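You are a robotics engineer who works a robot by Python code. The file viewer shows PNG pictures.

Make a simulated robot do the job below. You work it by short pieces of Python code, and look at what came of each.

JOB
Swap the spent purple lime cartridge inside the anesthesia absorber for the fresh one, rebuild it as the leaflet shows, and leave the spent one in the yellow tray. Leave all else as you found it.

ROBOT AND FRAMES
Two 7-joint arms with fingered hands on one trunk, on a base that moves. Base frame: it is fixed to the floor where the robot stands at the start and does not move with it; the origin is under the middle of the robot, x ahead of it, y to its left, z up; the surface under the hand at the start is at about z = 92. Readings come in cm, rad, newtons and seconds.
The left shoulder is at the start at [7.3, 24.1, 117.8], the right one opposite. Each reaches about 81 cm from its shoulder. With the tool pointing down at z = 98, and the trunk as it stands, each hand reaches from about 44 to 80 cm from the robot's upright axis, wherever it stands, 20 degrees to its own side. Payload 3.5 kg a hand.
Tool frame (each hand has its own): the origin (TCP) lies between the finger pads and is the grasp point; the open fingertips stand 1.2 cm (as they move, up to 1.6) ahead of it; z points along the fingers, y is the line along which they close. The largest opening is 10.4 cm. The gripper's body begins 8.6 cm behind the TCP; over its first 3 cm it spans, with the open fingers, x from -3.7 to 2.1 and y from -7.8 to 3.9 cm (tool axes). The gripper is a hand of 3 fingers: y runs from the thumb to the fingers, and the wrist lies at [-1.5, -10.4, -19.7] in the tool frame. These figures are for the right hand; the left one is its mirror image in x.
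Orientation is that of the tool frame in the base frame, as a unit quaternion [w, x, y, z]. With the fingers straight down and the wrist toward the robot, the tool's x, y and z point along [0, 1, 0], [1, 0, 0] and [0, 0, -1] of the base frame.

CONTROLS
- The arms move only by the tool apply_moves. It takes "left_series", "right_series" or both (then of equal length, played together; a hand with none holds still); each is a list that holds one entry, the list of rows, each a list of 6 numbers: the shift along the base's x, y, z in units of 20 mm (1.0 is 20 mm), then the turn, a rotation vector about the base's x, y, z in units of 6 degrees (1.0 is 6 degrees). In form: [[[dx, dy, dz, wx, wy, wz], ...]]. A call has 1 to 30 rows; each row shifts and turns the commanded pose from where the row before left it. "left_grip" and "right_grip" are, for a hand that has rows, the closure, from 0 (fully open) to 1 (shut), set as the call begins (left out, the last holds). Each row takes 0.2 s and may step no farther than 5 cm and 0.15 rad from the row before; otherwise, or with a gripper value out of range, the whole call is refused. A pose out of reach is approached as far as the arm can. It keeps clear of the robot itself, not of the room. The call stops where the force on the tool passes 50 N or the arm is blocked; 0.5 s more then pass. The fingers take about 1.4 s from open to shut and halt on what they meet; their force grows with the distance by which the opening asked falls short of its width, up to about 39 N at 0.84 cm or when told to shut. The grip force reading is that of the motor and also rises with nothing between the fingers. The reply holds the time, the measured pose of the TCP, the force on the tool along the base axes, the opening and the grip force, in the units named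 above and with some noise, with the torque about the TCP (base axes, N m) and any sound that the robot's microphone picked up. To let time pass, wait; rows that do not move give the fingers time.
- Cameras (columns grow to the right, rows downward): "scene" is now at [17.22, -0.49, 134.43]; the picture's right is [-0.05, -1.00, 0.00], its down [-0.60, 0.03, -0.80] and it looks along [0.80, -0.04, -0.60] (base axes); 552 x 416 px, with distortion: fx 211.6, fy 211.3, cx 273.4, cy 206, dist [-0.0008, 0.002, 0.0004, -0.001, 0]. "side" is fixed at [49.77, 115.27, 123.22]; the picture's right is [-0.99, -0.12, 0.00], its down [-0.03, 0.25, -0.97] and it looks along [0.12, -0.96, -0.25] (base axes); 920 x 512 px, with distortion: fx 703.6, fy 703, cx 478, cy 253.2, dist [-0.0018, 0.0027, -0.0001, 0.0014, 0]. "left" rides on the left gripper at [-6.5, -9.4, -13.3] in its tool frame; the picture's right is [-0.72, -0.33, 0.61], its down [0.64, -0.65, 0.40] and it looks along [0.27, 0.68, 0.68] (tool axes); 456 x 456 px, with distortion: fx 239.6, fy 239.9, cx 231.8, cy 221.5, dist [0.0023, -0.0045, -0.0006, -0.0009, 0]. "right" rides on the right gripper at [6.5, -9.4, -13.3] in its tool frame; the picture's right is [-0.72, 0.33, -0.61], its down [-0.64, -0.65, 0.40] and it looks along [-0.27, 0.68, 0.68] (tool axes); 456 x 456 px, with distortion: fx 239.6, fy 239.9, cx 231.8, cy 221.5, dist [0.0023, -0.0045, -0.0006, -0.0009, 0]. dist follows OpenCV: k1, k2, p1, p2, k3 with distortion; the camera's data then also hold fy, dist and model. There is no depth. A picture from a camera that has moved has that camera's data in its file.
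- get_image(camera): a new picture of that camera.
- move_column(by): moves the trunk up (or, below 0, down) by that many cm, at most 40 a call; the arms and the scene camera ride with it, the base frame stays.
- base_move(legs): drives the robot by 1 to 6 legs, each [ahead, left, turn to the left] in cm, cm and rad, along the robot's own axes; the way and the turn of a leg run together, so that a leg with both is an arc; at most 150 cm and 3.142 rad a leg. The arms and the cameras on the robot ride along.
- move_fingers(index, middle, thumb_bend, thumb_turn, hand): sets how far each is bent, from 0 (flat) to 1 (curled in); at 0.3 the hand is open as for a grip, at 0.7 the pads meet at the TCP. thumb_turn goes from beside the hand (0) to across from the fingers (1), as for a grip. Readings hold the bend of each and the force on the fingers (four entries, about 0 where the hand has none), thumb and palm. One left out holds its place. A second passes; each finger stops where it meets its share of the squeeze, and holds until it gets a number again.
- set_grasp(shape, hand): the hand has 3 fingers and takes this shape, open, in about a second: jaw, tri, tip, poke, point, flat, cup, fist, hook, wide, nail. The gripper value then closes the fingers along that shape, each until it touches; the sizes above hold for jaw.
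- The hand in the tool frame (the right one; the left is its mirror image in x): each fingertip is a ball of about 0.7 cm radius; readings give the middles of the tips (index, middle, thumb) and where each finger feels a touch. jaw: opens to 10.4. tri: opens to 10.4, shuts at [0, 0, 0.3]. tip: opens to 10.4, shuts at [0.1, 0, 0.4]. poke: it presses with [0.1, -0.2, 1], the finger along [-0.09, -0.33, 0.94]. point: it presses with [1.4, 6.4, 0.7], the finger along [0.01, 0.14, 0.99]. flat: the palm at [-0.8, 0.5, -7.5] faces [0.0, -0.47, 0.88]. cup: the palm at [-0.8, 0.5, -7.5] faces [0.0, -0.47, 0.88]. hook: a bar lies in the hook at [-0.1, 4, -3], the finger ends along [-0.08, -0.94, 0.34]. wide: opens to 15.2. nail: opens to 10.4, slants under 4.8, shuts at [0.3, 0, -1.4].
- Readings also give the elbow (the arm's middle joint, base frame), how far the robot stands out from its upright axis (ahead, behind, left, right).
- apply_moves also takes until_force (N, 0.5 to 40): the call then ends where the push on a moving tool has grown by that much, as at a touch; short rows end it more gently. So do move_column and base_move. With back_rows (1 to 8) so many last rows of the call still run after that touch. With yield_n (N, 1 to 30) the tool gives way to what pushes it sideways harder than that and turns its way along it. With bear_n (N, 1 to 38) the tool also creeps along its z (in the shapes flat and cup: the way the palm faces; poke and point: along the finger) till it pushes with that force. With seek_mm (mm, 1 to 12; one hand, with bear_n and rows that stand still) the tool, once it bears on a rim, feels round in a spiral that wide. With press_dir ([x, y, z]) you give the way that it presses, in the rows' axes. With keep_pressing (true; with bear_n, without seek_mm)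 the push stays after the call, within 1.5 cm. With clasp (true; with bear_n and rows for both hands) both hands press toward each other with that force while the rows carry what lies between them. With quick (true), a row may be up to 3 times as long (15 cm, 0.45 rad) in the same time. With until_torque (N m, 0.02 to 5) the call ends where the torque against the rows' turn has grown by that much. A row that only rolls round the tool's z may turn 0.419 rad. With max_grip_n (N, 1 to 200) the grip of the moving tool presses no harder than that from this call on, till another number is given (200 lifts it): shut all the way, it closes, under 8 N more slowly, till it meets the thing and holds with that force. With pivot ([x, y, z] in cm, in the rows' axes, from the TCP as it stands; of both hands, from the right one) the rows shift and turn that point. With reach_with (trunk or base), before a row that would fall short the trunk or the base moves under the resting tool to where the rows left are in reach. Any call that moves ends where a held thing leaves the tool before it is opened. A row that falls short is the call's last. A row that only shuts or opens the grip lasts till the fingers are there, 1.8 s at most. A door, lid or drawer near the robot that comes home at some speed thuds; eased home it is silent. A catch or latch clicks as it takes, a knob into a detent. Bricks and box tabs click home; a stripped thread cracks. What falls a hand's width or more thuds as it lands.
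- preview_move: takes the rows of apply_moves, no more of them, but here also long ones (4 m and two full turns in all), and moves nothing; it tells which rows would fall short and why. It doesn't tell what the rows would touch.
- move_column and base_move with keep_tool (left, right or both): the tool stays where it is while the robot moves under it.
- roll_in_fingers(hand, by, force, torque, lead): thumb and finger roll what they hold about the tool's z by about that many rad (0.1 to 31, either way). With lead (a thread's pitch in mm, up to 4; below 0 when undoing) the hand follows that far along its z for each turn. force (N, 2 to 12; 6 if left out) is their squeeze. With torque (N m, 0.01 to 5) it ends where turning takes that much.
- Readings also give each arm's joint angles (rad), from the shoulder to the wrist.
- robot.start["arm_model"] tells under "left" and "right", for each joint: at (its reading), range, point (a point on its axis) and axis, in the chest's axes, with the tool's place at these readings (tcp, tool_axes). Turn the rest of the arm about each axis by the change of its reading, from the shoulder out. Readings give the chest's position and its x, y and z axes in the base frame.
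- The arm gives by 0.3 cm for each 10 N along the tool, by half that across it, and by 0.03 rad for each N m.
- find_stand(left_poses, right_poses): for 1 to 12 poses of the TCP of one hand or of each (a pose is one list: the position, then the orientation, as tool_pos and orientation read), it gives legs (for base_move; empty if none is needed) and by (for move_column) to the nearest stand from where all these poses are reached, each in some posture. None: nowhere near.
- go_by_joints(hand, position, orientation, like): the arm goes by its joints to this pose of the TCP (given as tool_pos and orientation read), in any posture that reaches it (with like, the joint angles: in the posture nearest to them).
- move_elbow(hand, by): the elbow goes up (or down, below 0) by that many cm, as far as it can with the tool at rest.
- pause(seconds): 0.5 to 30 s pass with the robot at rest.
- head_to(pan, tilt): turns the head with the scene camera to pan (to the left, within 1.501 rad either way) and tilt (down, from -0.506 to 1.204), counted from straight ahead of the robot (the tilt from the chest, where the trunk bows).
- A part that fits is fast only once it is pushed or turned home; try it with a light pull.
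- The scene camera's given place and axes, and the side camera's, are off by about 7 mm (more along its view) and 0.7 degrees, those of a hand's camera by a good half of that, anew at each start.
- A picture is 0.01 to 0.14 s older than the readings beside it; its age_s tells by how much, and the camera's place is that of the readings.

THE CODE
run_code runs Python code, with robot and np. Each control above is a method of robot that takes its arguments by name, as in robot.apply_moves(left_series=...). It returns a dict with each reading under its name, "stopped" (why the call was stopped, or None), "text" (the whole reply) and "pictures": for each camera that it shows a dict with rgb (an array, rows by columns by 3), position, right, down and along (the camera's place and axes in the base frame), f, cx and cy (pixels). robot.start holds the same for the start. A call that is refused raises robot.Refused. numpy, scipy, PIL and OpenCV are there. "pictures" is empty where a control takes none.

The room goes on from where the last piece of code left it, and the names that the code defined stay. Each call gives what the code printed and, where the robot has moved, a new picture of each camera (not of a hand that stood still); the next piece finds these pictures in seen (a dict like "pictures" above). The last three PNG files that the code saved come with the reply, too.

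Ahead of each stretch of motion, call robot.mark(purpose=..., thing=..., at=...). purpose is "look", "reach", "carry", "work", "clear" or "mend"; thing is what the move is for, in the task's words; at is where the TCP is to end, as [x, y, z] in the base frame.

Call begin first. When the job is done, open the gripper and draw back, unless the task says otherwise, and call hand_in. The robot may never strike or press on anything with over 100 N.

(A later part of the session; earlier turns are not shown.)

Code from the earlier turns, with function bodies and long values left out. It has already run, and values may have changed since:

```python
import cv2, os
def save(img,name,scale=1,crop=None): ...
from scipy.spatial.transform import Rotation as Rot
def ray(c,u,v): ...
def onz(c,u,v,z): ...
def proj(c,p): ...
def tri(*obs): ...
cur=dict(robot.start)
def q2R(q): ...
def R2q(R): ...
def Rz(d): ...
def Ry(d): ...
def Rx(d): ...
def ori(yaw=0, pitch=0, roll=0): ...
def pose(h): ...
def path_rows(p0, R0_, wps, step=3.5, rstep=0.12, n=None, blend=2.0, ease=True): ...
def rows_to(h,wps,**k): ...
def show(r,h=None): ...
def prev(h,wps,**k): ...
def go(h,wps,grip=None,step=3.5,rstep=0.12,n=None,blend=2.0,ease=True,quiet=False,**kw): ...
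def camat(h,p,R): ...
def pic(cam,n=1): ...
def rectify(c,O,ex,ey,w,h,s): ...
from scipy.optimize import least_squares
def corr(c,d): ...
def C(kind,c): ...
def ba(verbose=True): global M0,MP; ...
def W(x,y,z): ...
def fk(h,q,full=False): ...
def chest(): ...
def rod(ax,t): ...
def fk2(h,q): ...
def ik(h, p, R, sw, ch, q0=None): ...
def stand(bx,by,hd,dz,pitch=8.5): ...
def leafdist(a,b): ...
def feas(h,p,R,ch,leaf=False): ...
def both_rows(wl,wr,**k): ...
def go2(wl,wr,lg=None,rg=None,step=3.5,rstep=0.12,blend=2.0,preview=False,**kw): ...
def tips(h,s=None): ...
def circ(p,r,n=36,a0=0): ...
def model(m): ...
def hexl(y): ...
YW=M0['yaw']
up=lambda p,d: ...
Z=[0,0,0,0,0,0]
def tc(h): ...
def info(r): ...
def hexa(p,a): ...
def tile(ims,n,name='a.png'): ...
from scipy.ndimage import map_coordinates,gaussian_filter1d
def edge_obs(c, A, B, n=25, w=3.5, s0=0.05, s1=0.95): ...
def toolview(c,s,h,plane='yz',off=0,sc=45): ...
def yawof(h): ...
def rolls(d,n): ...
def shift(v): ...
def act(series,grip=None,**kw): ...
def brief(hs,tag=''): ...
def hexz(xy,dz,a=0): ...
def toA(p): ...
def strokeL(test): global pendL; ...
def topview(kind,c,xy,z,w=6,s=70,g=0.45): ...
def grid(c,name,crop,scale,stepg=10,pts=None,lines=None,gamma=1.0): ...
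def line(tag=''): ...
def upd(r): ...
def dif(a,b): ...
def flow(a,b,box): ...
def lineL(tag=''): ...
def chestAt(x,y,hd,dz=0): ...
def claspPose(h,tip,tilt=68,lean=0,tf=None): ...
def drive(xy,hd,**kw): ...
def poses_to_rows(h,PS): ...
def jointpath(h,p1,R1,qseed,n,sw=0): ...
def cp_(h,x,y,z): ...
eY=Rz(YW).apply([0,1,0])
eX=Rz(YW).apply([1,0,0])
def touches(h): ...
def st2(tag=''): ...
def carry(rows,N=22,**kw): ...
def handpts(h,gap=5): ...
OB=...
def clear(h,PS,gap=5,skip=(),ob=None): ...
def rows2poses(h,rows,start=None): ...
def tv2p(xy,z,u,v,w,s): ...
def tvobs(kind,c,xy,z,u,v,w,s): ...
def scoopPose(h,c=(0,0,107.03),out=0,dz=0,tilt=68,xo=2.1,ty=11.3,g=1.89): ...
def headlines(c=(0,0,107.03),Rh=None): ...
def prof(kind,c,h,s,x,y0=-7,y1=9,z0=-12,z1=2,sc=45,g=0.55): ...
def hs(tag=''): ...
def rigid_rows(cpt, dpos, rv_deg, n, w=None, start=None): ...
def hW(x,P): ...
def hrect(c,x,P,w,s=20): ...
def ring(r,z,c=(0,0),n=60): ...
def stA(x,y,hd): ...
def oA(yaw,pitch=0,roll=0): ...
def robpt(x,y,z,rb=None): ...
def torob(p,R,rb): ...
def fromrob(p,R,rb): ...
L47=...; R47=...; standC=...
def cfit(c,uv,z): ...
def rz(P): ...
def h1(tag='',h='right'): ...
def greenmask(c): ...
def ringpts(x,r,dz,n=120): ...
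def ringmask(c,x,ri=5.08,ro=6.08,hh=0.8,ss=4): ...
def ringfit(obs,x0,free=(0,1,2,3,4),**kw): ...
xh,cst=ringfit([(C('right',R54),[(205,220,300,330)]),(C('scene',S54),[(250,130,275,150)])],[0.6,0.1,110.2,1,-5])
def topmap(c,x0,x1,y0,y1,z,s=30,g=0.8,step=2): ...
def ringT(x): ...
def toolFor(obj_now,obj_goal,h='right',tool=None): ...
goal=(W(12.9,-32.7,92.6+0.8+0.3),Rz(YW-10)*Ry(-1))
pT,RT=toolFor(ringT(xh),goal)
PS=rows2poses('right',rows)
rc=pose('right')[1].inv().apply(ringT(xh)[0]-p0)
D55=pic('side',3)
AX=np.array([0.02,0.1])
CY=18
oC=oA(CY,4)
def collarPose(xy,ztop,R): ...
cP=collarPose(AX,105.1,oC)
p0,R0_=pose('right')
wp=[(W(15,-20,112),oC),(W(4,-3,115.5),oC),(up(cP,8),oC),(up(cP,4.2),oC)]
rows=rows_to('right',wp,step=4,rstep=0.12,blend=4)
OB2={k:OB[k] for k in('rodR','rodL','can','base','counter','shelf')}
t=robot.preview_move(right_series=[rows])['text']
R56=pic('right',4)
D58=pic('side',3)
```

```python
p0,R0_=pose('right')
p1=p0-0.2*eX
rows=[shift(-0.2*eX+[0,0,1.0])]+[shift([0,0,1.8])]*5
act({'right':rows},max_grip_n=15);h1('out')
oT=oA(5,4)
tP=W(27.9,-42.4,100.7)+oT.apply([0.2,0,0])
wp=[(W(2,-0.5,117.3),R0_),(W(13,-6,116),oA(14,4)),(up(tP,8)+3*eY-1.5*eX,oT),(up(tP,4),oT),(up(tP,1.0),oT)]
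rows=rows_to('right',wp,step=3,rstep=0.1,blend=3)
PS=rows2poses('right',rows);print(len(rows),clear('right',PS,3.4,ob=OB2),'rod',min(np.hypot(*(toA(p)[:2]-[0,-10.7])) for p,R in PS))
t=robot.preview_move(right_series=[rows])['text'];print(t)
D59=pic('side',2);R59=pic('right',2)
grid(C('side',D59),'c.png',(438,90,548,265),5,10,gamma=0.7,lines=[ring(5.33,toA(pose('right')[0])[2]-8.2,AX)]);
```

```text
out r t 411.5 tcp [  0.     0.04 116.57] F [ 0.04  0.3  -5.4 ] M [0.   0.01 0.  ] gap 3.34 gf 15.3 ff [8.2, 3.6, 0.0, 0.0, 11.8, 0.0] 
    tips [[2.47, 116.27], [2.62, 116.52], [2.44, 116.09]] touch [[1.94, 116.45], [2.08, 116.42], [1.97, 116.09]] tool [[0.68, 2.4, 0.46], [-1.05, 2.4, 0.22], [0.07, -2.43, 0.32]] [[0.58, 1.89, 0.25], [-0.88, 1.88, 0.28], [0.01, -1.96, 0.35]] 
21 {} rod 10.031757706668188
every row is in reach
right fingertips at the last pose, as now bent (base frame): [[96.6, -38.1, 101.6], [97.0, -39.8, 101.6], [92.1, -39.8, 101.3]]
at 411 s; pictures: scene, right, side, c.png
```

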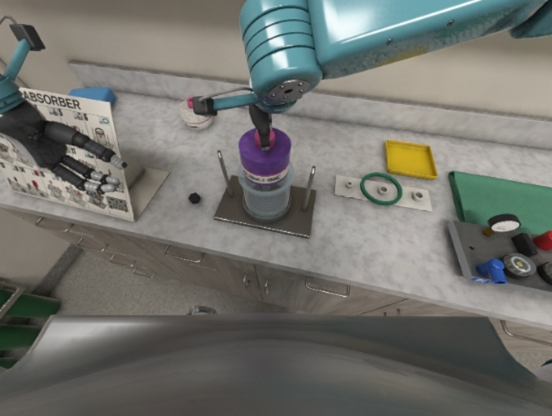

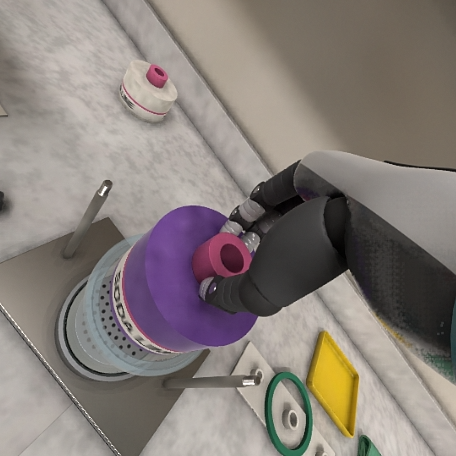

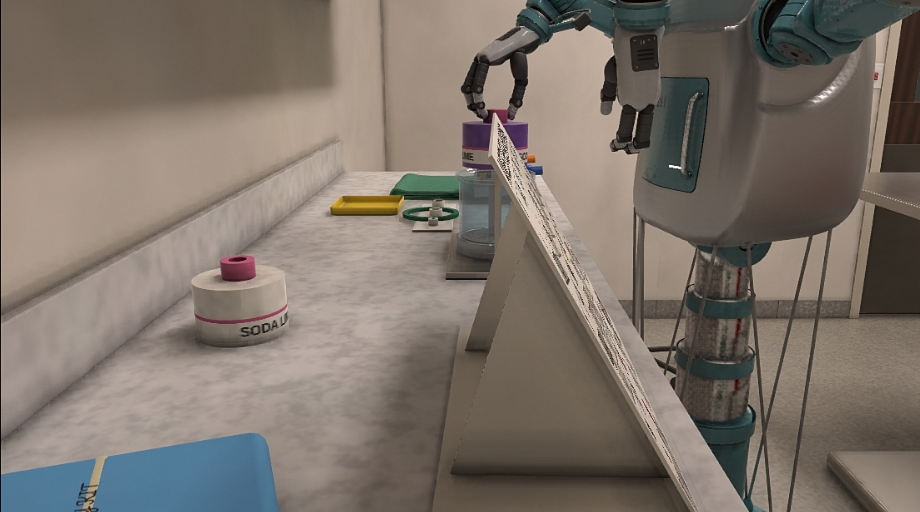

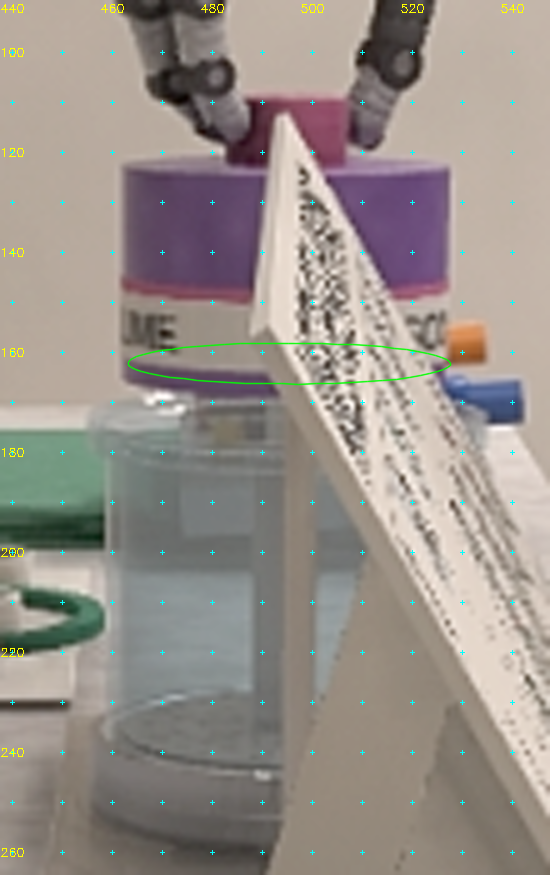

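```python
tP=W(27.9,-42.4,101.2)+oT.apply([0.2,0,0])
p0,R0_=pose('right')
wp=[(W(2,-0.5,117.3),R0_),(W(13,-6,116.8),oA(14,4)),(up(tP,7.5)+3*eY-1.5*eX,oT),(up(tP,4),oT),(up(tP,0.9),oT)]
rows=rows_to('right',wp,step=3,rstep=0.1,blend=3)
act({'right':rows});h1('over')
if cur['stopped'] is None:
    act({'right':[shift([0,0,-0.3])]*6},until_force=4);h1('touch')
R60=pic('right',2);D60=pic('side',3);S60=pic('scene',3)
grid(C('side',D60),'c.png',(320,130,420,225),8,10,gamma=0.7);
```

```text
over r t 416.6 tcp [ 27.96 -42.01 102.22] F [ 0.13 -0.52 -5.5 ] M [ 0.    0.02 -0.03] gap 3.34 gf 14.8 ff [7.9, 4.1, 0.1, 0.1, 11.4, 0.0] 
    tips [[51.16, 102.05], [52.65, 102.17], [49.34, 101.8]] touch [[50.99, 101.99], [52.27, 102.03], [49.71, 101.75]] tool [[0.68, 2.37, 0.35], [-1.05, 2.4, 0.22], [0.14, -2.32, 0.25]] [[0.56, 1.85, 0.37], [-0.91, 1.89, 0.32], [-0.07, -1.91, 0.33]] 
touch r t 418.3 tcp [ 27.98 -42.1  101.19] F [ 1.69  0.59 -3.1 ] M [-0.    0.04  0.01] gap 3.4 gf 14.7 ff [8.4, 5.3, 0.0, 0.0, 12.6, 0.0] 
    tips [[51.11, 100.95], [52.73, 101.14], [49.52, 100.77]] touch [[51.12, 100.97], [52.41, 101.0], [49.9, 100.78]] tool [[0.77, 2.27, 0.41], [-1.05, 2.4, 0.22], [0.0, -2.39, 0.25]] [[0.55, 1.93, 0.36], [-0.94, 1.95, 0.32], [-0.18, -1.9, 0.27]] stopped in row 6 (right hand): the force on the tool changed by as much as was asked; the commanded pose now lies on the row's line, as far along as the tool got
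at 418 s; pictures: scene, right, side, c.png
```

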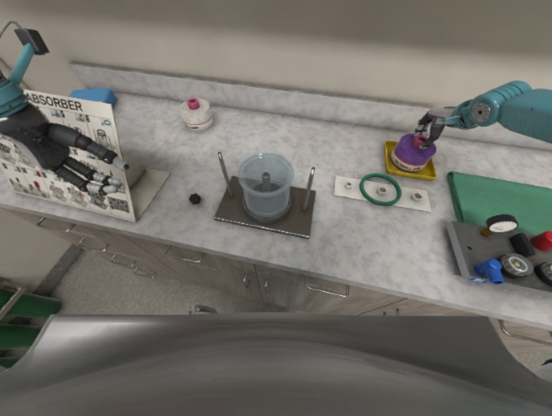

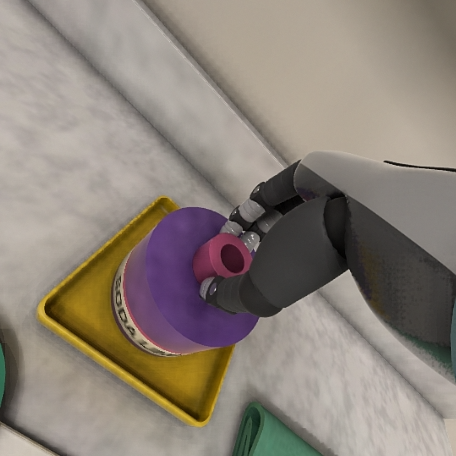

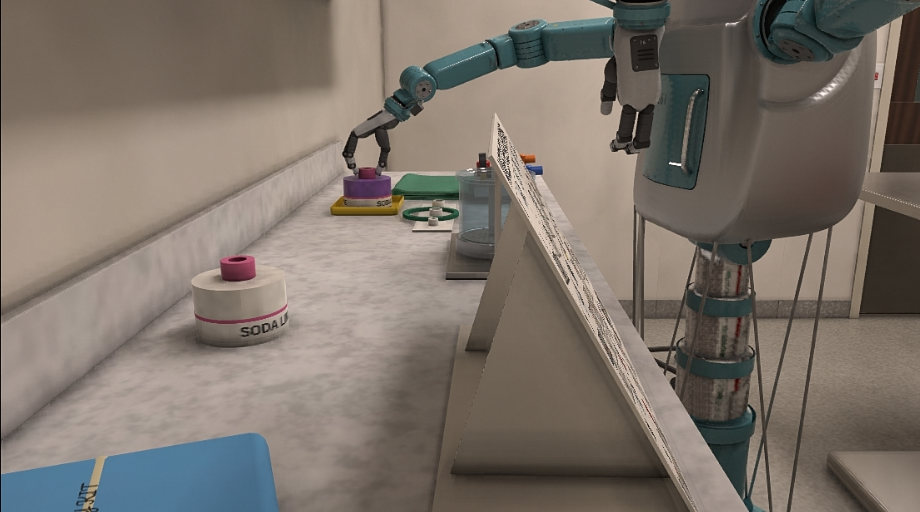

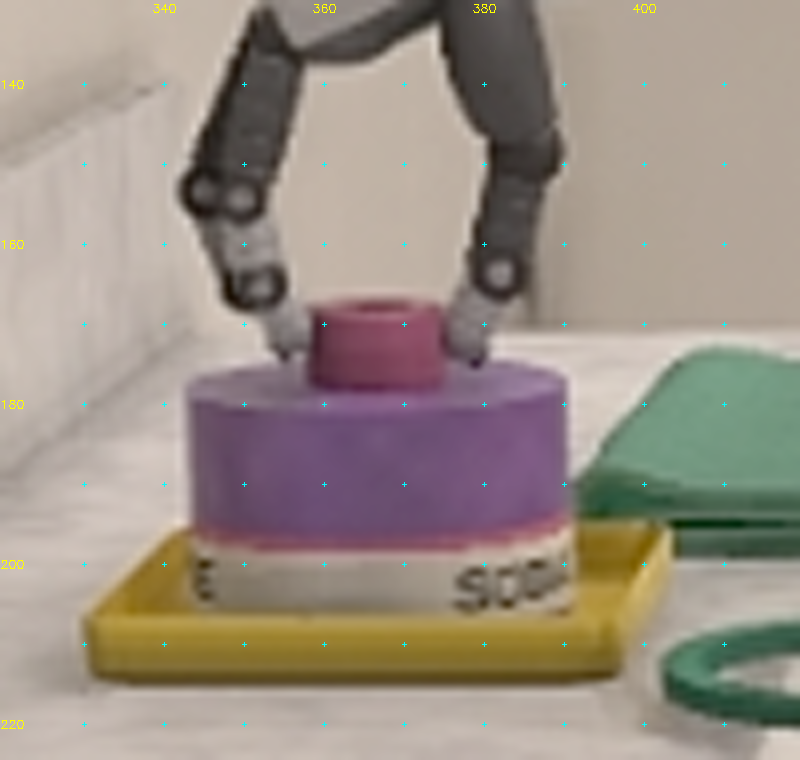

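```python
def pinkcollar(c,P,r=2.0):
    # fit the collar (cylinder r, 2.05 high) silhouette around base point P
    a=c['rgb'].astype(float);return np.clip(((a[...,0]-a[...,1])/(a.sum(2)/3+8)-0.2)/0.25,0,1)
def cylmask(c,x,r,hh,ss=4):
    H,Wd=c['rgb'].shape[:2];m=np.zeros((H*ss,Wd*ss),np.uint8)
    q=np.vstack([proj(c,ringpts(x,r,dz,40)) for dz in(0,-hh)]);q=(((q+0.5)*ss-0.5)*16).round().astype(np.int32)
    cv2.fillConvexPoly(m,cv2.convexHull(q),255,cv2.LINE_8,4);return cv2.resize(m,(Wd,H),interpolation=cv2.INTER_AREA)/255.
def colfit(cs,x0,free=(0,1,2),r=2.0,hh=2.05):
    x0=np.array(x0,float);T=[(c,cv2.GaussianBlur(pinkcollar(c,0),(0,0),1.0),cv2.dilate((cylmask(c,x0,r,hh)>0).astype(np.uint8),np.ones((9,9)))>0) for c in cs]
    def f(v):
        x=x0.copy();x[list(free)]=v;return np.concatenate([(cv2.GaussianBlur(cylmask(c,x,r,hh),(0,0),1.0)-g)[wt] for c,g,wt in T])
    s=least_squares(f,x0[list(free)],jac=lambda v:np.stack([(f(v+d)-f(v-d))/0.1 for d in np.eye(len(free))*0.05],1),loss='soft_l1',f_scale=0.2,max_nfev=20)
    x=x0.copy();x[list(free)]=s.x;return x
xf=colfit([C('side',D60),C('right',R47),C('right',R56),C('right',R59),C('scene',S60)],[31.9,35.3,101.4,0,0]);print(xf)
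for k,c in[('right',R47),('right',R56),('right',R59),('scene',S60)]: print(k,colfit([C(k,c)],xf,(0,1)))
cD=C('side',D60)
print('mayo foot',toA(onz(cD,828,470,0)),toA(onz(cD,865,510,0)),'top',[toA(onz(cD,808,175,z)) for z in(100,105,110)])
print('cylinders',toA(onz(C('scene',S60),40,300,10)),toA(onz(C('scene',S60),10,295,60)),toA(onz(C('left',L47),100,55,5)),toA(onz(C('left',L47),135,15,5)))
print('bin',toA(onz(C('left',L47),110,175,0)))
for st_ in[(-42.5,8,35),(-42.5,11,35),(-42.5,13,37),(-42.5,16,32),(-42.5,20,28)]:
    ch=chestAt(*stA(*st_),0);print(st_,feas('right',W(xf[0],xf[1],100.8),oA(28,4),ch,True))
```

```text
[ 32.01  35.15 101.27   0.     0.  ]
right [ 32.42  35.46 101.27   0.     0.  ]
right [ 32.27  35.33 101.27   0.     0.  ]
right [ 32.04  35.08 101.27   0.     0.  ]
scene [ 31.98  35.15 101.27   0.     0.  ]
mayo foot [-108.53  -81.65    0.  ] [-108.95  -60.69    0.  ] top [array([-71.95, -41.61, 100.  ]), array([-55.63,  -7.48, 105.  ]), array([-39.31,  26.66, 110.  ])]
cylinders [-42.02 128.16  10.  ] [-39.56  89.18  60.  ] [-69.47 119.85   5.  ] [-42.16 120.7    5.  ]
bin [-110.32   71.17    0.  ]
(-42.5, 8, 35)   --     --     --     --     --     --     --  
(-42.5, 11, 35)   --     --     --     --     --     --     --  
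(-42.5, 13, 37)  0.42j4/18  0.42j4/18  0.43j4/19  0.43j4/19  0.43j4/19  0.29j3/19  0.34j2/16
(-42.5, 16, 32)   --     --     --     --     --     --     --  
(-42.5, 20, 28)  0.40j4/17  0.40j4/17  0.40j4/18  0.40j4/18  0.40j4/18  0.29j3/18  0.28j2/15
at 418 s; pictures: none, as the robot has not moved
```

```python
FC=np.array([32.05,35.2]);oF=oA(28,4);fP=collarPose(FC,101.3,oF)
SF=(-42.5,16,38);fx,fy,fh=stA(*SF);rbF=np.array([fx,fy,np.radians(fh)])
print(feas('right',fP,oF,chestAt(fx,fy,fh)))
fdir=Rz(YW+28).apply([1,0,0])
pre=fromrob(*torob(up(fP,9)-4*fdir,oF,rbF),np.array(cur['robot x, y, heading']));print(toA(pre[0]))
robot.mark(purpose='clear',thing='spent purple cartridge',at=up(pose('right')[0],5).tolist())
act({'right':[Z]},0.5);h1('open')
robot.mark(purpose='reach',thing='fresh cartridge',at=fP.tolist())
p0,R0_=pose('right')
wp=[(up(p0,5.5),R0_),pre];rows=rows_to('right',wp,step=4,rstep=0.12,blend=2.5)
t=robot.preview_move(right_series=[rows])['text'];print(t)
if 'every row' in t:
    act({'right':rows});h1('up')
    if cur['stopped'] is None:
        drive([fx,fy],fh);h1('drove')
R61=pic('right',3);D61=pic('side',3);S61=pic('scene',3)
xf=colfit([C('side',D61),C('right',R61),C('right',R59)],[32.0,35.2,101.3,0,0]);print(xf,colfit([C('right',R61)],xf,(0,1)))
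```

```text
0.68j2  0.75j4  0.75j4  0.75j4  0.63j3  0.25j3  0.31j2
[ 27.99 -26.23 109.7 ]
open r t 420.5 tcp [ 27.93 -42.21 101.09] F [ 0.15  0.09 -0.61] M [ 0.02 -0.01  0.  ] gap 5.19 gf 0.1 ff [0.0, 0.0, 0.0, 0.1, 0.0, 0.0] 
    tips [[51.86, 100.9], [53.34, 100.94], [49.17, 100.54]] touch [None, None, None] tool [[0.6, 3.3, 0.44], [-1.11, 3.36, 0.39], [-0.03, -3.42, 0.3]] [None, None, None] 
every row is in reach
right fingertips at the last pose, as now bent (base frame): [[95.6, -22.2, 109.5], [95.9, -23.9, 109.5], [89.1, -24.1, 109.1]]
up r t 422.4 tcp [ 27.89 -26.26 109.65] F [-0.21 -0.07  0.  ] M [-0.04 -0.03 -0.02] gap 5.19 gf 0.2 ff [0.0, 0.0, 0.1, 0.0, 0.1, 0.0] 
    tips [[40.34, 109.45], [41.54, 109.51], [36.11, 109.1]] touch [None, None, None] tool [[0.6, 3.3, 0.44], [-1.11, 3.36, 0.39], [-0.03, -3.42, 0.3]] [None, None, None] 
base [17.02, 9.17, 0.789] None [73.0, 24.0, 59.3, 47.7]
drove r t 424.6 tcp [ 28.43  32.97 109.59] F [ 0.13  0.19 -0.4 ] M [ 0.02 -0.08 -0.02] gap 5.19 gf 0.1 ff [0.0, 0.0, 0.0, 0.0, 0.1, 0.0] 
    tips [[46.76, 109.38], [46.24, 109.44], [40.4, 109.03]] touch [None, None, None] tool [[0.6, 3.3, 0.44], [-1.11, 3.36, 0.39], [0.09, -3.35, 0.32]] [None, None, None] 
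[ 32.14  35.31 101.28   0.     0.  ] [ 32.23  35.35 101.28   0.     0.  ]
at 425 s; pictures: scene, right, left, side
```

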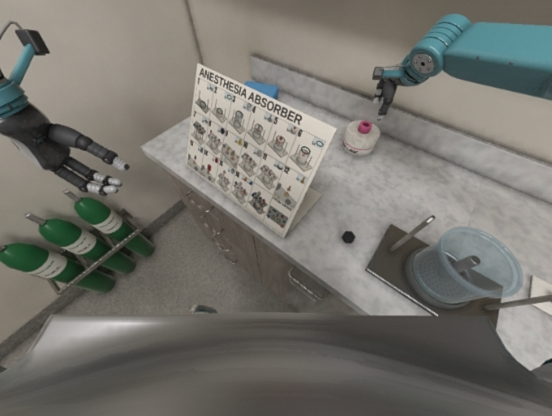

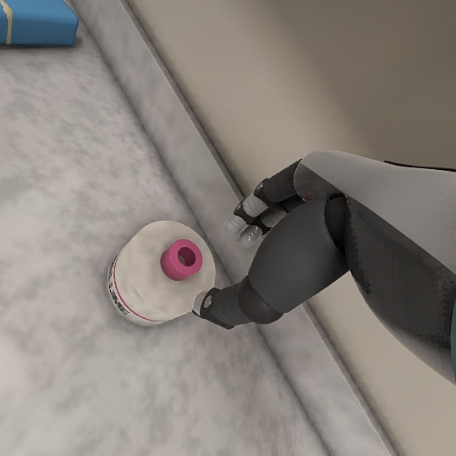

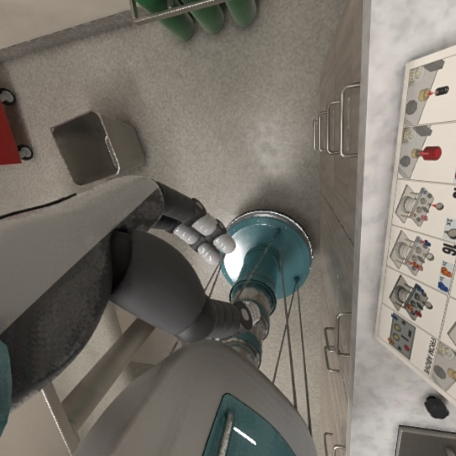

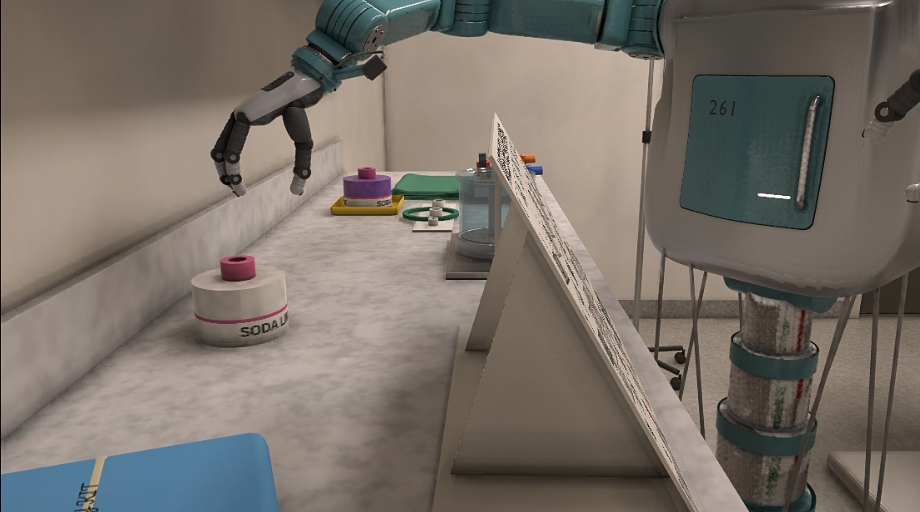

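```python
FC=np.array([32.15,35.3]);fP=collarPose(FC,101.27,oF)
wp=[(up(fP,4.5),oF),(fP,oF)];rows=rows_to('right',wp,step=2.2,rstep=0.12,blend=2)
t=robot.preview_move(right_series=[rows])['text'];print(t)
if 'every row' in t:
    act({'right':rows});h1('down')
    if cur['stopped'] is None:
        act({'right':[Z]},0.78,max_grip_n=15);h1('shut')
        gripF=dict(cur);R62=pic('right',3)
        robot.mark(purpose='carry',thing='fresh cartridge',at=cP.tolist())
        act({'right':[Z,shift([0,0,0.5]),shift([0,0,1.0]),shift([0,0,1.0])]});h1('lift')
R63=pic('right',3);D63=pic('side',3)
grid(C('side',D63),'c.png',(170,200,310,355),6,10,gamma=0.7);
```

```text
every row is in reach
right fingertips at the last pose, as now bent (base frame): [[90.9, 40.6, 100.6], [91.8, 39.3, 100.6], [85.7, 36.3, 100.3]]
down r t 426.2 tcp [ 31.99  35.5  100.89] F [ 0.15  0.38 -0.1 ] M [0.01 0.02 0.01] gap 5.19 gf 0.0 ff [0.1, 0.1, 0.0, 0.1, 0.0, 0.0] 
    tips [[51.02, 100.68], [50.54, 100.74], [44.62, 100.34]] touch [None, None, None] tool [[0.6, 3.3, 0.44], [-1.11, 3.36, 0.39], [0.09, -3.35, 0.32]] [None, None, None] 
shut r t 427.7 tcp [ 31.95  35.49 100.85] F [-0.6  -0.13 -0.13] M [-0.02  0.02  0.08] gap 3.35 gf 15.3 ff [8.8, 3.9, 0.0, 0.1, 13.8, 0.1] 
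    tips [[50.03, 100.71], [49.62, 100.56], [45.44, 100.4]] touch [[49.6, 100.74], [49.19, 100.75], [45.92, 100.4]] tool [[0.63, 2.27, 0.31], [-1.06, 2.4, 0.47], [0.03, -2.42, 0.27]] [[0.4, 1.89, 0.25], [-0.89, 1.9, 0.24], [0.04, -1.91, 0.31]] 
lift r t 428.9 tcp [ 32.07  35.61 103.2 ] F [-0.08 -1.4  -6.4 ] M [-0.03  0.01  0.02] gap 3.32 gf 15.0 ff [8.4, 4.0, 0.1, 0.1, 12.2, 0.0] 
    tips [[50.2, 103.05], [49.78, 102.9], [45.6, 102.76]] touch [[49.75, 102.92], [49.35, 102.93], [46.02, 102.79]] tool [[0.63, 2.27, 0.31], [-1.06, 2.4, 0.47], [0.03, -2.42, 0.27]] [[0.38, 1.88, 0.41], [-0.9, 1.9, 0.41], [0.01, -1.96, 0.27]]
at 429 s; pictures: scene, right, side, c.png
```

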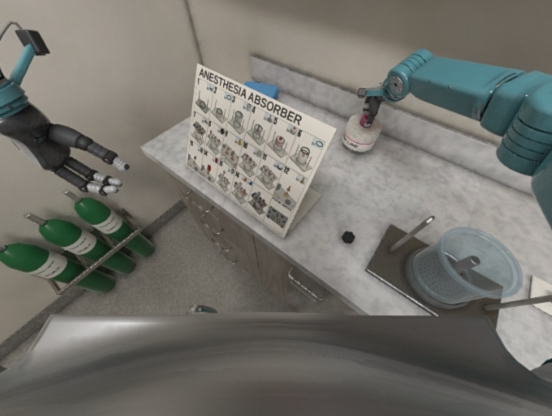

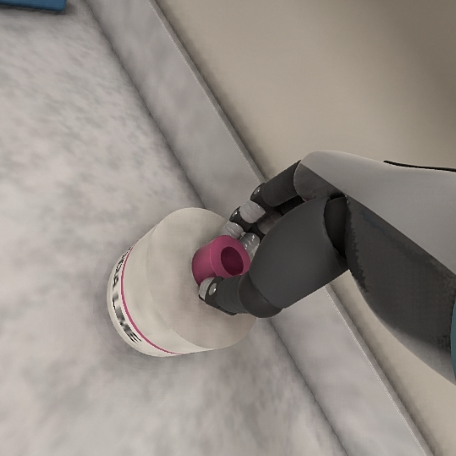

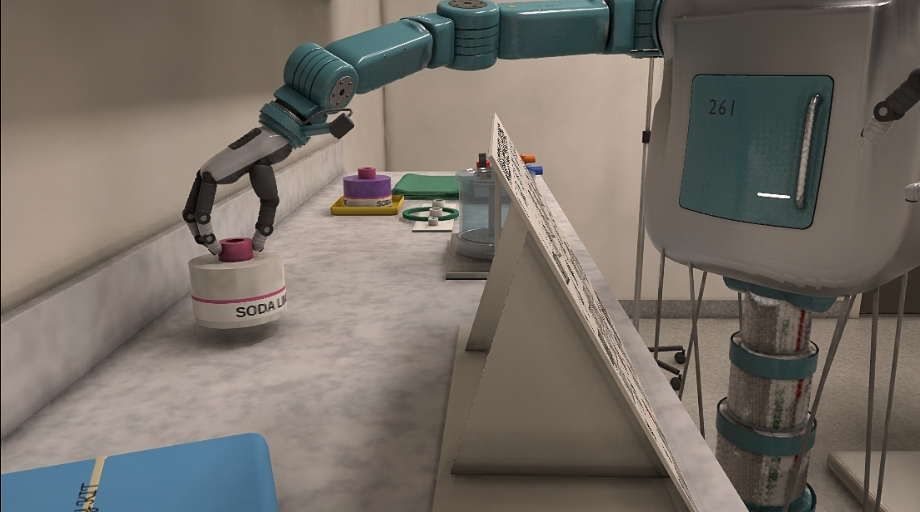

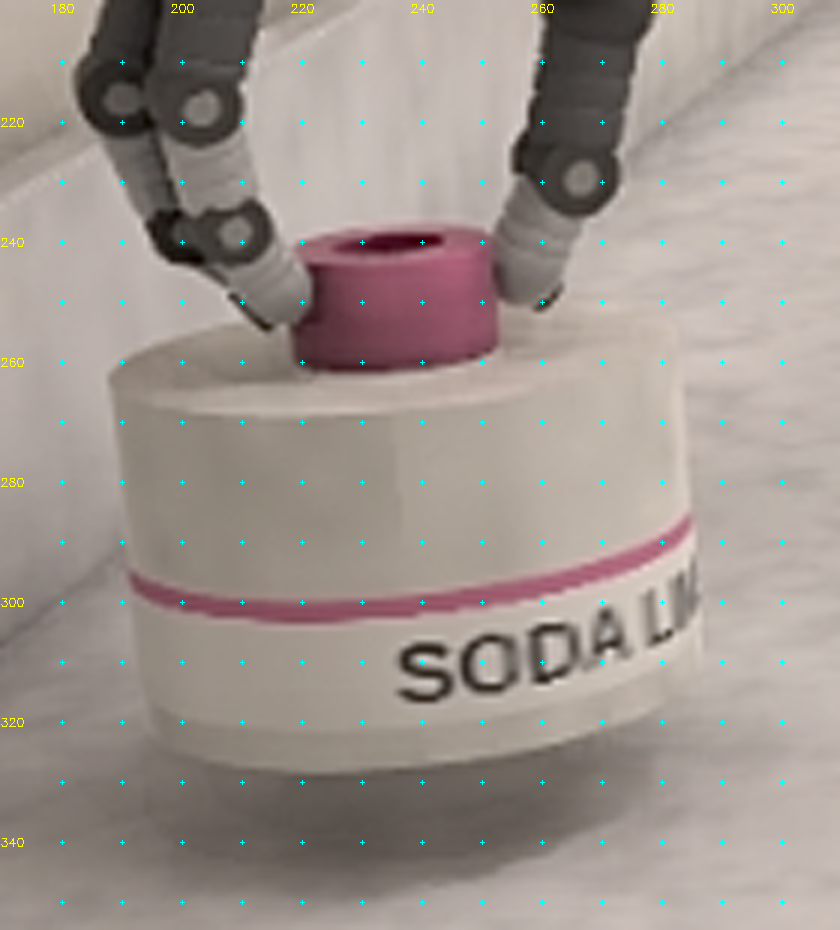

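```python
p0,R0_=pose('right')
wp=[(W(30,35.3,108),oA(29,4)),(W(21.5,34,109.5),oA(32,4))]
rows=rows_to('right',wp,step=3,rstep=0.1,blend=3);print(clear('right',rows2poses('right',rows),3.4,ob=OB2))
t=robot.preview_move(right_series=[rows])['text'];print(t)
if 'every row' in t:
    act({'right':rows});h1('back')
    if cur['stopped'] is None:
        drive(standC[:2],np.degrees(standC[2]));h1('drove')
        if cur['stopped'] is None:
            hov=W(0.0,0.2,117.0)
            wp=[(W(14,-8,117.2),oA(14,4)),(W(7,-1.5,117.4),oA(17,4)),(hov,oC)]
            rows=rows_to('right',wp,step=3,rstep=0.1,blend=3);PS=rows2poses('right',rows)
            print(clear('right',PS,3.4,ob=OB2),[(round(float(np.hypot(*(toA(p)[:2]-[0,-10.7]))),1),round(float(np.hypot(*toA(p)[:2])),1),round(float(p[2]-8.6),1)) for p,R in PS])
            print(robot.preview_move(right_series=[rows])['text'])
```

```text
{'leaf': (5.9, 5, 39)}
every row is in reach
right fingertips at the last pose, as now bent (base frame): [[79.6, 37.2, 109.4], [80.8, 36.0, 109.4], [76.4, 33.8, 109.1]]
back r t 431.0 tcp [ 21.54  33.81 109.59] F [ 0.09 -0.82 -6.7 ] M [0.03 0.04 0.03] gap 3.19 gf 15.2 ff [8.3, 4.9, 0.0, 0.0, 12.6, 0.1] 
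    tips [[42.33, 109.45], [41.78, 109.29], [37.69, 109.15]] touch [[41.91, 109.31], [41.37, 109.34], [38.24, 109.21]] tool [[0.63, 2.27, 0.31], [-1.06, 2.4, 0.47], [-0.17, -2.5, 0.26]] [[0.34, 1.93, 0.42], [-0.89, 1.89, 0.38], [0.03, -1.99, 0.24]] 
base [19.68, -17.24, 0.35] None [67.6, 24.0, 59.3, 49.6]
drove r t 433.4 tcp [ 22.26 -21.68 109.45] F [-0.48  0.97 -6.6 ] M [-0.02  0.04  0.01] gap 3.19 gf 15.2 ff [8.4, 5.0, 0.0, 0.1, 12.3, 0.1] 
    tips [[32.14, 109.31], [33.5, 109.15], [29.86, 109.03]] touch [[32.15, 109.15], [33.05, 109.2], [30.04, 108.99]] tool [[0.63, 2.27, 0.31], [-1.06, 2.4, 0.47], [-0.14, -2.31, 0.25]] [[0.22, 1.82, 0.44], [-0.9, 1.91, 0.39], [-0.06, -1.9, 0.32]] 
{} [(23.7, 29.8, 101.5), (21.7, 27.3, 102.7), (19.7, 24.9, 104.0), (17.9, 22.4, 105.2), (16.3, 20.0, 106.5), (14.9, 17.6, 107.7), (13.6, 15.1, 108.5), (12.4, 12.4, 108.7), (11.6, 9.7, 108.7), (11.2, 7.0, 108.7), (10.7, 4.3, 108.6), (10.7, 1.4, 108.5), (10.9, 0.2, 108.4)]
every row is in reach
right fingertips at the last pose, as now bent (base frame): [[63.1, 0.5, 116.9], [63.9, -1.0, 116.9], [59.2, -2.2, 116.7]]
at 433 s; pictures: scene, right, left, side
```

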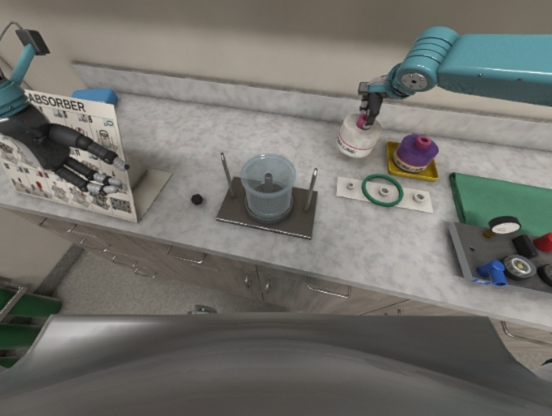

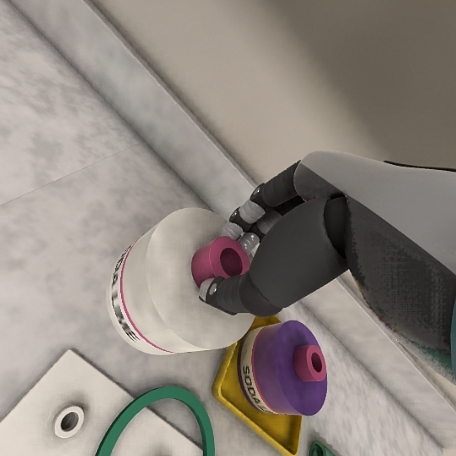

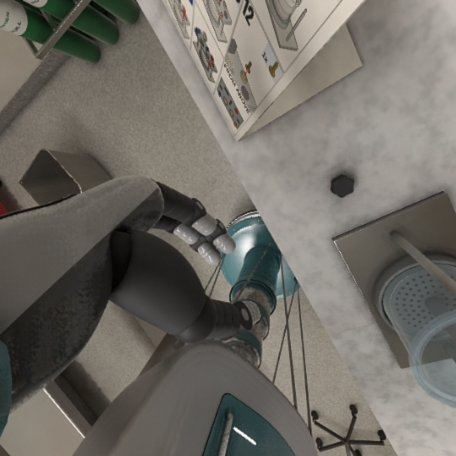

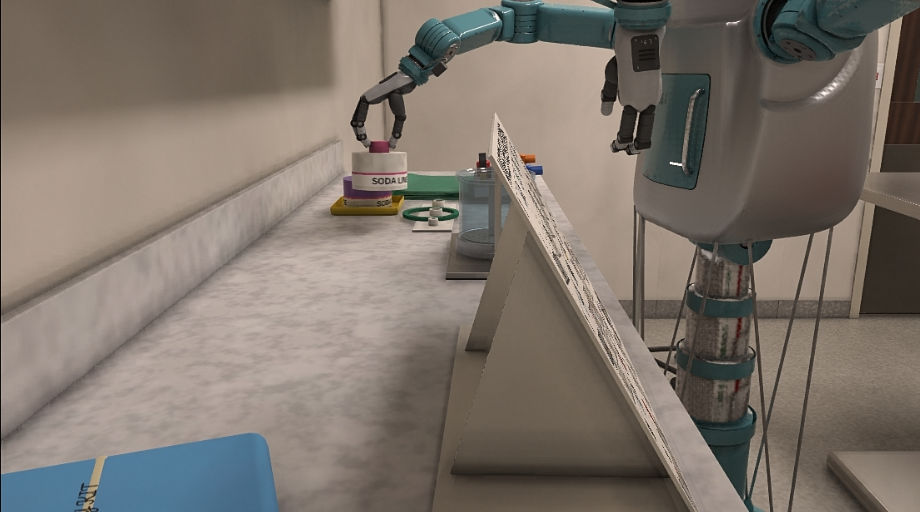

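```python
hov=W(-0.05,0.15,116.4)
wp=[(W(14,-8,117.2),oA(14,4)),(W(7,-1.5,117.4),oA(17,4)),(up(hov,0.7),oC),(hov,oC)]
go('right',wp,step=3,rstep=0.1,blend=3,quiet=True);h1('hover')
R64=pic('right',4);D64=pic('side',6);S64=pic('scene',6);L64=pic('left',4)
zb=toA(pose('right')[0])[2]-8.6
ln=[ring(5.33,zb,AX),ring(5.33,zb+7.1,AX),ring(6.55,106.7,AX)]
a=grid(C('side',D64),'t.png',(445,95,545,195),7,0,gamma=0.8,lines=ln)
b=grid(C('scene',S64),'t.png',(218,112,318,212),7,0,gamma=0.8,lines=ln);tile([a,b],2,'a.png')
a=grid(C('right',R64),'t.png',(70,190,280,400),3,0,gamma=0.8,lines=ln)
zs=116.57-8.65;b=grid(C('right',R59),'t.png',(70,190,280,400),3,0,gamma=0.8,lines=[ring(5.33,zs,AX),ring(5.33,zs+7.1,AX),ring(6.55,106.7,AX)]);tile([a,b],2,'b.png')
```

```text
hover r t 436.4 tcp [ -0.11  -0.13 116.55] F [-0.01  0.71 -7.2 ] M [0.01 0.04 0.01] gap 3.19 gf 15.1 ff [8.3, 5.2, 0.0, 0.0, 12.2, 0.0] 
    tips [[2.14, 116.4], [2.55, 116.25], [2.51, 116.14]] touch [[1.73, 116.25], [2.03, 116.29], [2.06, 116.05]] tool [[0.63, 2.27, 0.31], [-1.06, 2.4, 0.47], [-0.14, -2.31, 0.25]] [[0.19, 1.9, 0.43], [-0.85, 1.92, 0.39], [-0.03, -1.88, 0.37]]
at 436 s; pictures: scene, right, side, a.png, b.png
```

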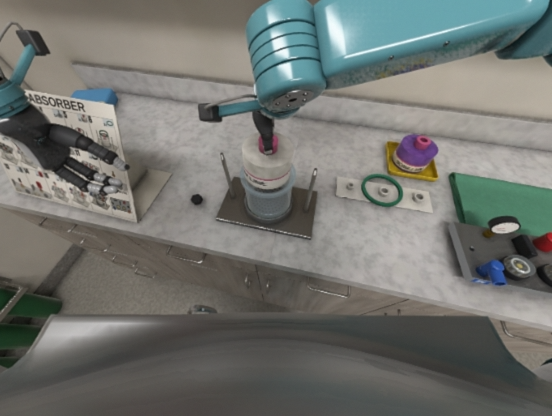

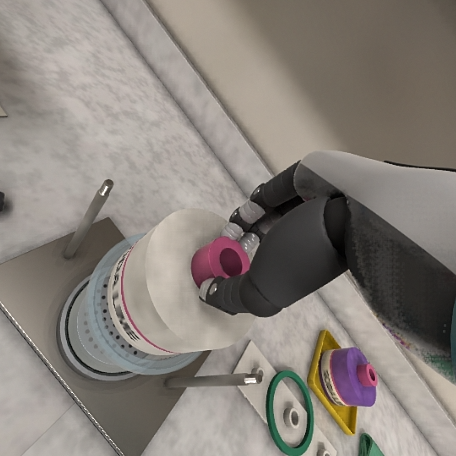

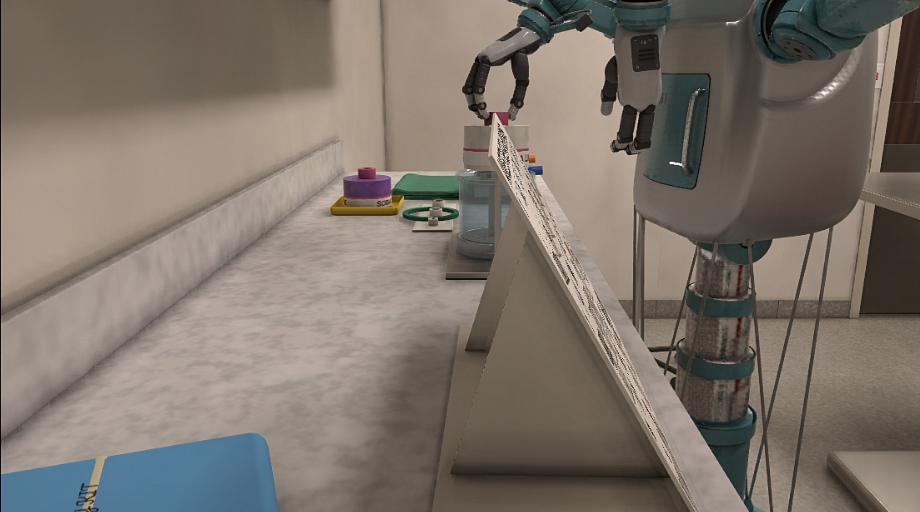

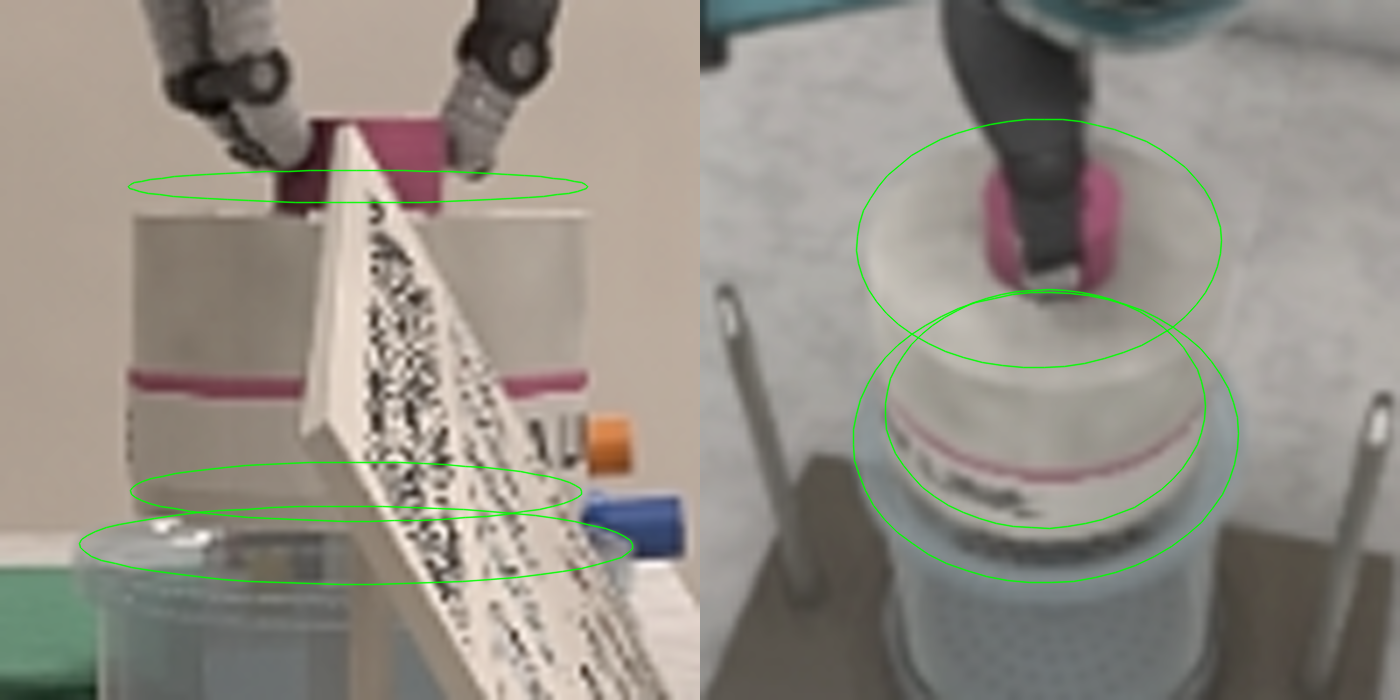

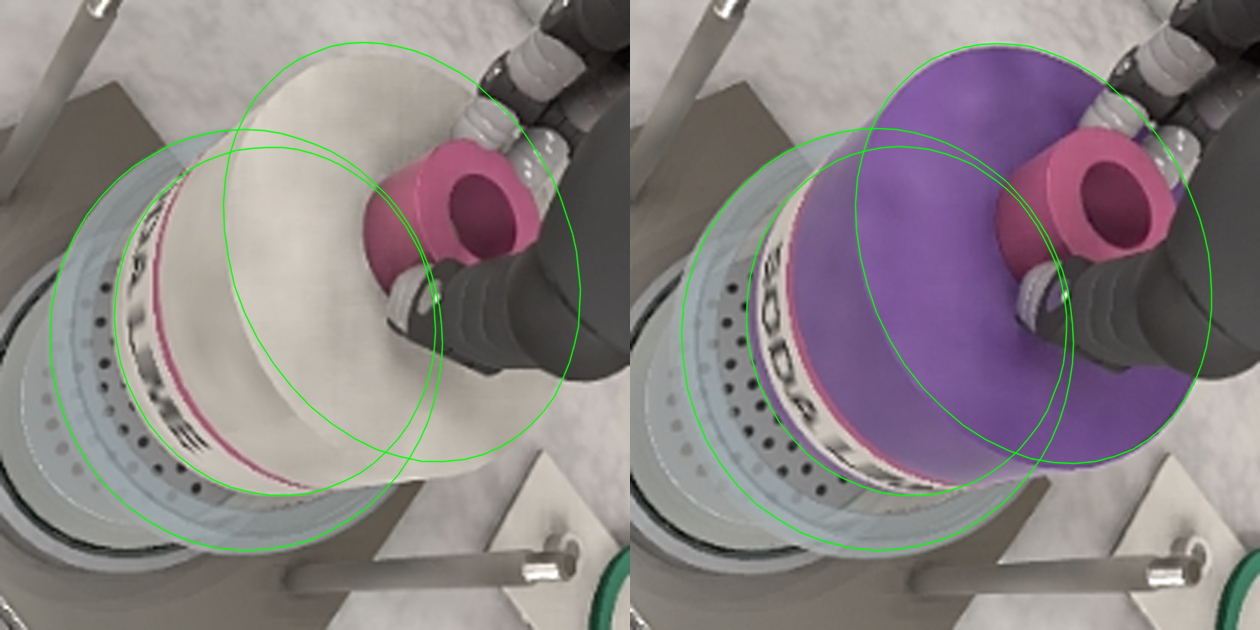

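```python
def cartmask(c,x,bz=-5.8,bt=0.36,br=5.38,ss=3,col=True):
    H,Wd=c['rgb'].shape[:2];m=np.zeros((H*ss,Wd*ss),np.uint8);cv=lambda q:(((q+0.5)*ss-0.5)*16).round().astype(np.int32)
    A=ringpts(x,br,bz+bt/2,49);B=ringpts(x,br,bz-bt/2,49);ctr=A[:-1].mean(0);a=cv(proj(c,A));b=cv(proj(c,B))
    for i in range(48):
        mid=(A[i]+A[i+1])/2
        if (mid-ctr)@(c['position']-mid)>0: cv2.fillConvexPoly(m,np.array([a[i],a[i+1],b[i+1],b[i]]),255,cv2.LINE_8,4)
    if col: cv2.fillConvexPoly(m,cv2.convexHull(cv(np.vstack([proj(c,ringpts(x,2.0,dz,24)) for dz in(0,-2.05)]))),255,cv2.LINE_8,4)
    return cv2.resize(m,(Wd,H),interpolation=cv2.INTER_AREA)/255.
def edgefit(obs,x0,free):
    # obs: (camera, radius, dz, pixel list); distance of rays to circles on the cartridge
    def f(v):
        x=np.array(x0,float);x[list(free)]=v;o=[]
        for c,r,dz,uv in obs:
            q=proj(c,ringpts(x,r,dz,240))
            for u in uv:
                d=q-u;i=np.argmin((d**2).sum(1));t=q[(i+1)%239]-q[i-1];o.append(np.cross(t/np.linalg.norm(t),d[i]))
        return np.array(o)
    s=least_squares(f,np.array(x0,float)[list(free)],diff_step=None,x_scale=1,jac=lambda v:np.stack([(f(v+d)-f(v-d))/0.04 for d in np.eye(len(v))*0.02],1),max_nfev=15)
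    x=np.array(x0,float);x[list(free)]=s.x;return x,s.fun
def bandpts(c,x,dz,r=5.38,n=40,excl=()):
    g=pinkcollar(c,0)*0+(c['rgb'][...,0].astype(float)-c['rgb'][...,1]);A=ringpts(x,r,dz,n+1)[:-1];ctr=A.mean(0);out=[]
    for P in A:
        d=c['position']-P
        if (P-ctr)@d/np.linalg.norm(d)/r<0.12: continue
        q=proj(c,[P+[0,0,s] for s in np.linspace(-0.9,0.9,37)]);v=map_coordinates(g,[q[:,1],q[:,0]],order=1)
        base=np.median(np.r_[v[:3],v[-3:]]);w=np.clip(v-base-0.4*(v.max()-base),0,None)
        if v.max()-base<18 or w[0]>0 or w[-1]>0: continue
        u=(w@q)/w.sum()
        if not any(a<u[0]<b for a,b in excl): out.append(u)
    return out
cD=C('side',D60);x0=np.array([32.15,35.3,101.28,0,0]);bp=bandpts(cD,x0,-5.9)
xb,e=edgefit([(cD,5.38,-5.9,bp)],x0,(2,));BZ=-5.9+xb[2]-101.28;print('band dz',BZ,len(bp),np.abs(e).max())
cR_=C('right',R64);cD=C('side',D64);cS=C('scene',S64);x0=np.array([-0.05,-0.2,116.7,3,0])
obs=[(cR_,5.38,BZ,bandpts(cR_,x0,BZ)),(cD,5.38,BZ,bandpts(cD,x0,BZ,excl=[(486,519)])),(cS,5.38,BZ,bandpts(cS,x0,BZ))]
px=lambda L:[(70+(u+.5)/3-.5,190+(v+.5)/3-.5) for u,v in L]
obs+=[(cR_,2.0,0,px([(415,190),(425,158),(460,141),(420,228),(440,262),(520,175)])),(cR_,2.0,-2.05,px([(363,228),(370,198),(372,268)])),(cR_,5.33,-2.05,px([(365,52),(300,72),(250,130),(430,72)]))]
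xc,e=edgefit(obs,x0,(0,1,2,3,4));print(xc,[len(o[3]) for o in obs],e.round(1))
bot=np.array(xc[:3])+Rot.from_rotvec(np.radians([xc[3],xc[4],0])).apply([0,0,-9.1]);print('bottom',bot)
ln=[ringpts(xc,5.38,BZ),ringpts(xc,5.33,-2.05),ringpts(xc,5.33,-9.1),ringpts(xc,2,0)]
a=grid(cD,'t.png',(445,95,545,195),6,0,gamma=0.8,lines=ln);b=grid(cR_,'t.png',(80,190,280,390),3,0,gamma=0.8,lines=ln);tile([a,b],2,'a.png')
ok=np.abs(e).max()<2.5 and abs(xc[3])<7 and abs(xc[4])<4 and np.hypot(*xc[:2])<1
if ok:
    pT,RT=toolFor(ringT(xc),(W(0.03,0.1,106.9+9.1),Rz(YW)));print(toA(pT))
    go('right',[(pT,RT)],n=3,quiet=True,max_grip_n=17);h1('righted')
    act({'right':[shift([0,0,-0.4])]*6},until_force=3.5);h1('enter')
```

```text
band dz -5.9351996459305525 16 1.1899964525487898
[  0.14  -0.31 116.59   2.79   0.58] [8, 11, 3, 6, 3, 4] [ 0.1  0.1 -0.1 -0.1 -0.2 -0.1 -0.1 -0.1  0.2  0.2  0.2  0.3  0.  -0.2 -0.1 -0.7 -0.5 -0.7 -1.  -0.5 -0.6 -0.6  0.1  0.1  0.9  0.2  1.2 -0.7  0.   0.5  0.2
 -1.1 -0.8 -0.3  0.8]
bottom [  0.05   0.14 107.51]
[ -0.22   0.27 115.95]
righted r t 437.4 tcp [ -0.12   0.33 115.84] F [-0.25  0.44 -6.8 ] M [-0.02  0.01  0.03] gap 3.22 gf 16.8 ff [10.4, 6.8, 0.1, 0.1, 14.8, 0.1] 
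    tips [[2.3, 115.54], [2.4, 115.6], [2.45, 115.35]] touch [[1.94, 115.67], [2.0, 115.7], [1.96, 115.33]] tool [[0.6, 2.18, 0.4], [-1.09, 2.29, 0.43], [0.0, -2.4, 0.35]] [[0.33, 1.9, 0.27], [-0.89, 1.95, 0.3], [0.03, -1.9, 0.4]] 
enter r t 438.7 tcp [ -0.21   0.37 115.2 ] F [ 0.39  0.66 -7.6 ] M [0.   0.01 0.  ] gap 3.09 gf 17.0 ff [8.2, 5.7, 0.1, 0.0, 14.1, 0.0] 
    tips [[2.16, 115.07], [2.23, 115.08], [2.35, 114.82]] touch [[1.91, 114.97], [1.81, 115.17], [2.03, 114.78]] tool [[0.56, 2.09, 0.23], [-1.12, 2.2, 0.31], [-0.03, -2.22, 0.25]] [[0.53, 1.83, 0.32], [-0.84, 1.86, 0.18], [-0.05, -1.9, 0.31]] stopped in row 4 (right hand): the force on the tool changed by as much as was asked; the commanded pose now lies on the row's line, as far along as the tool got
at 439 s; pictures: scene, right, side, a.png
```

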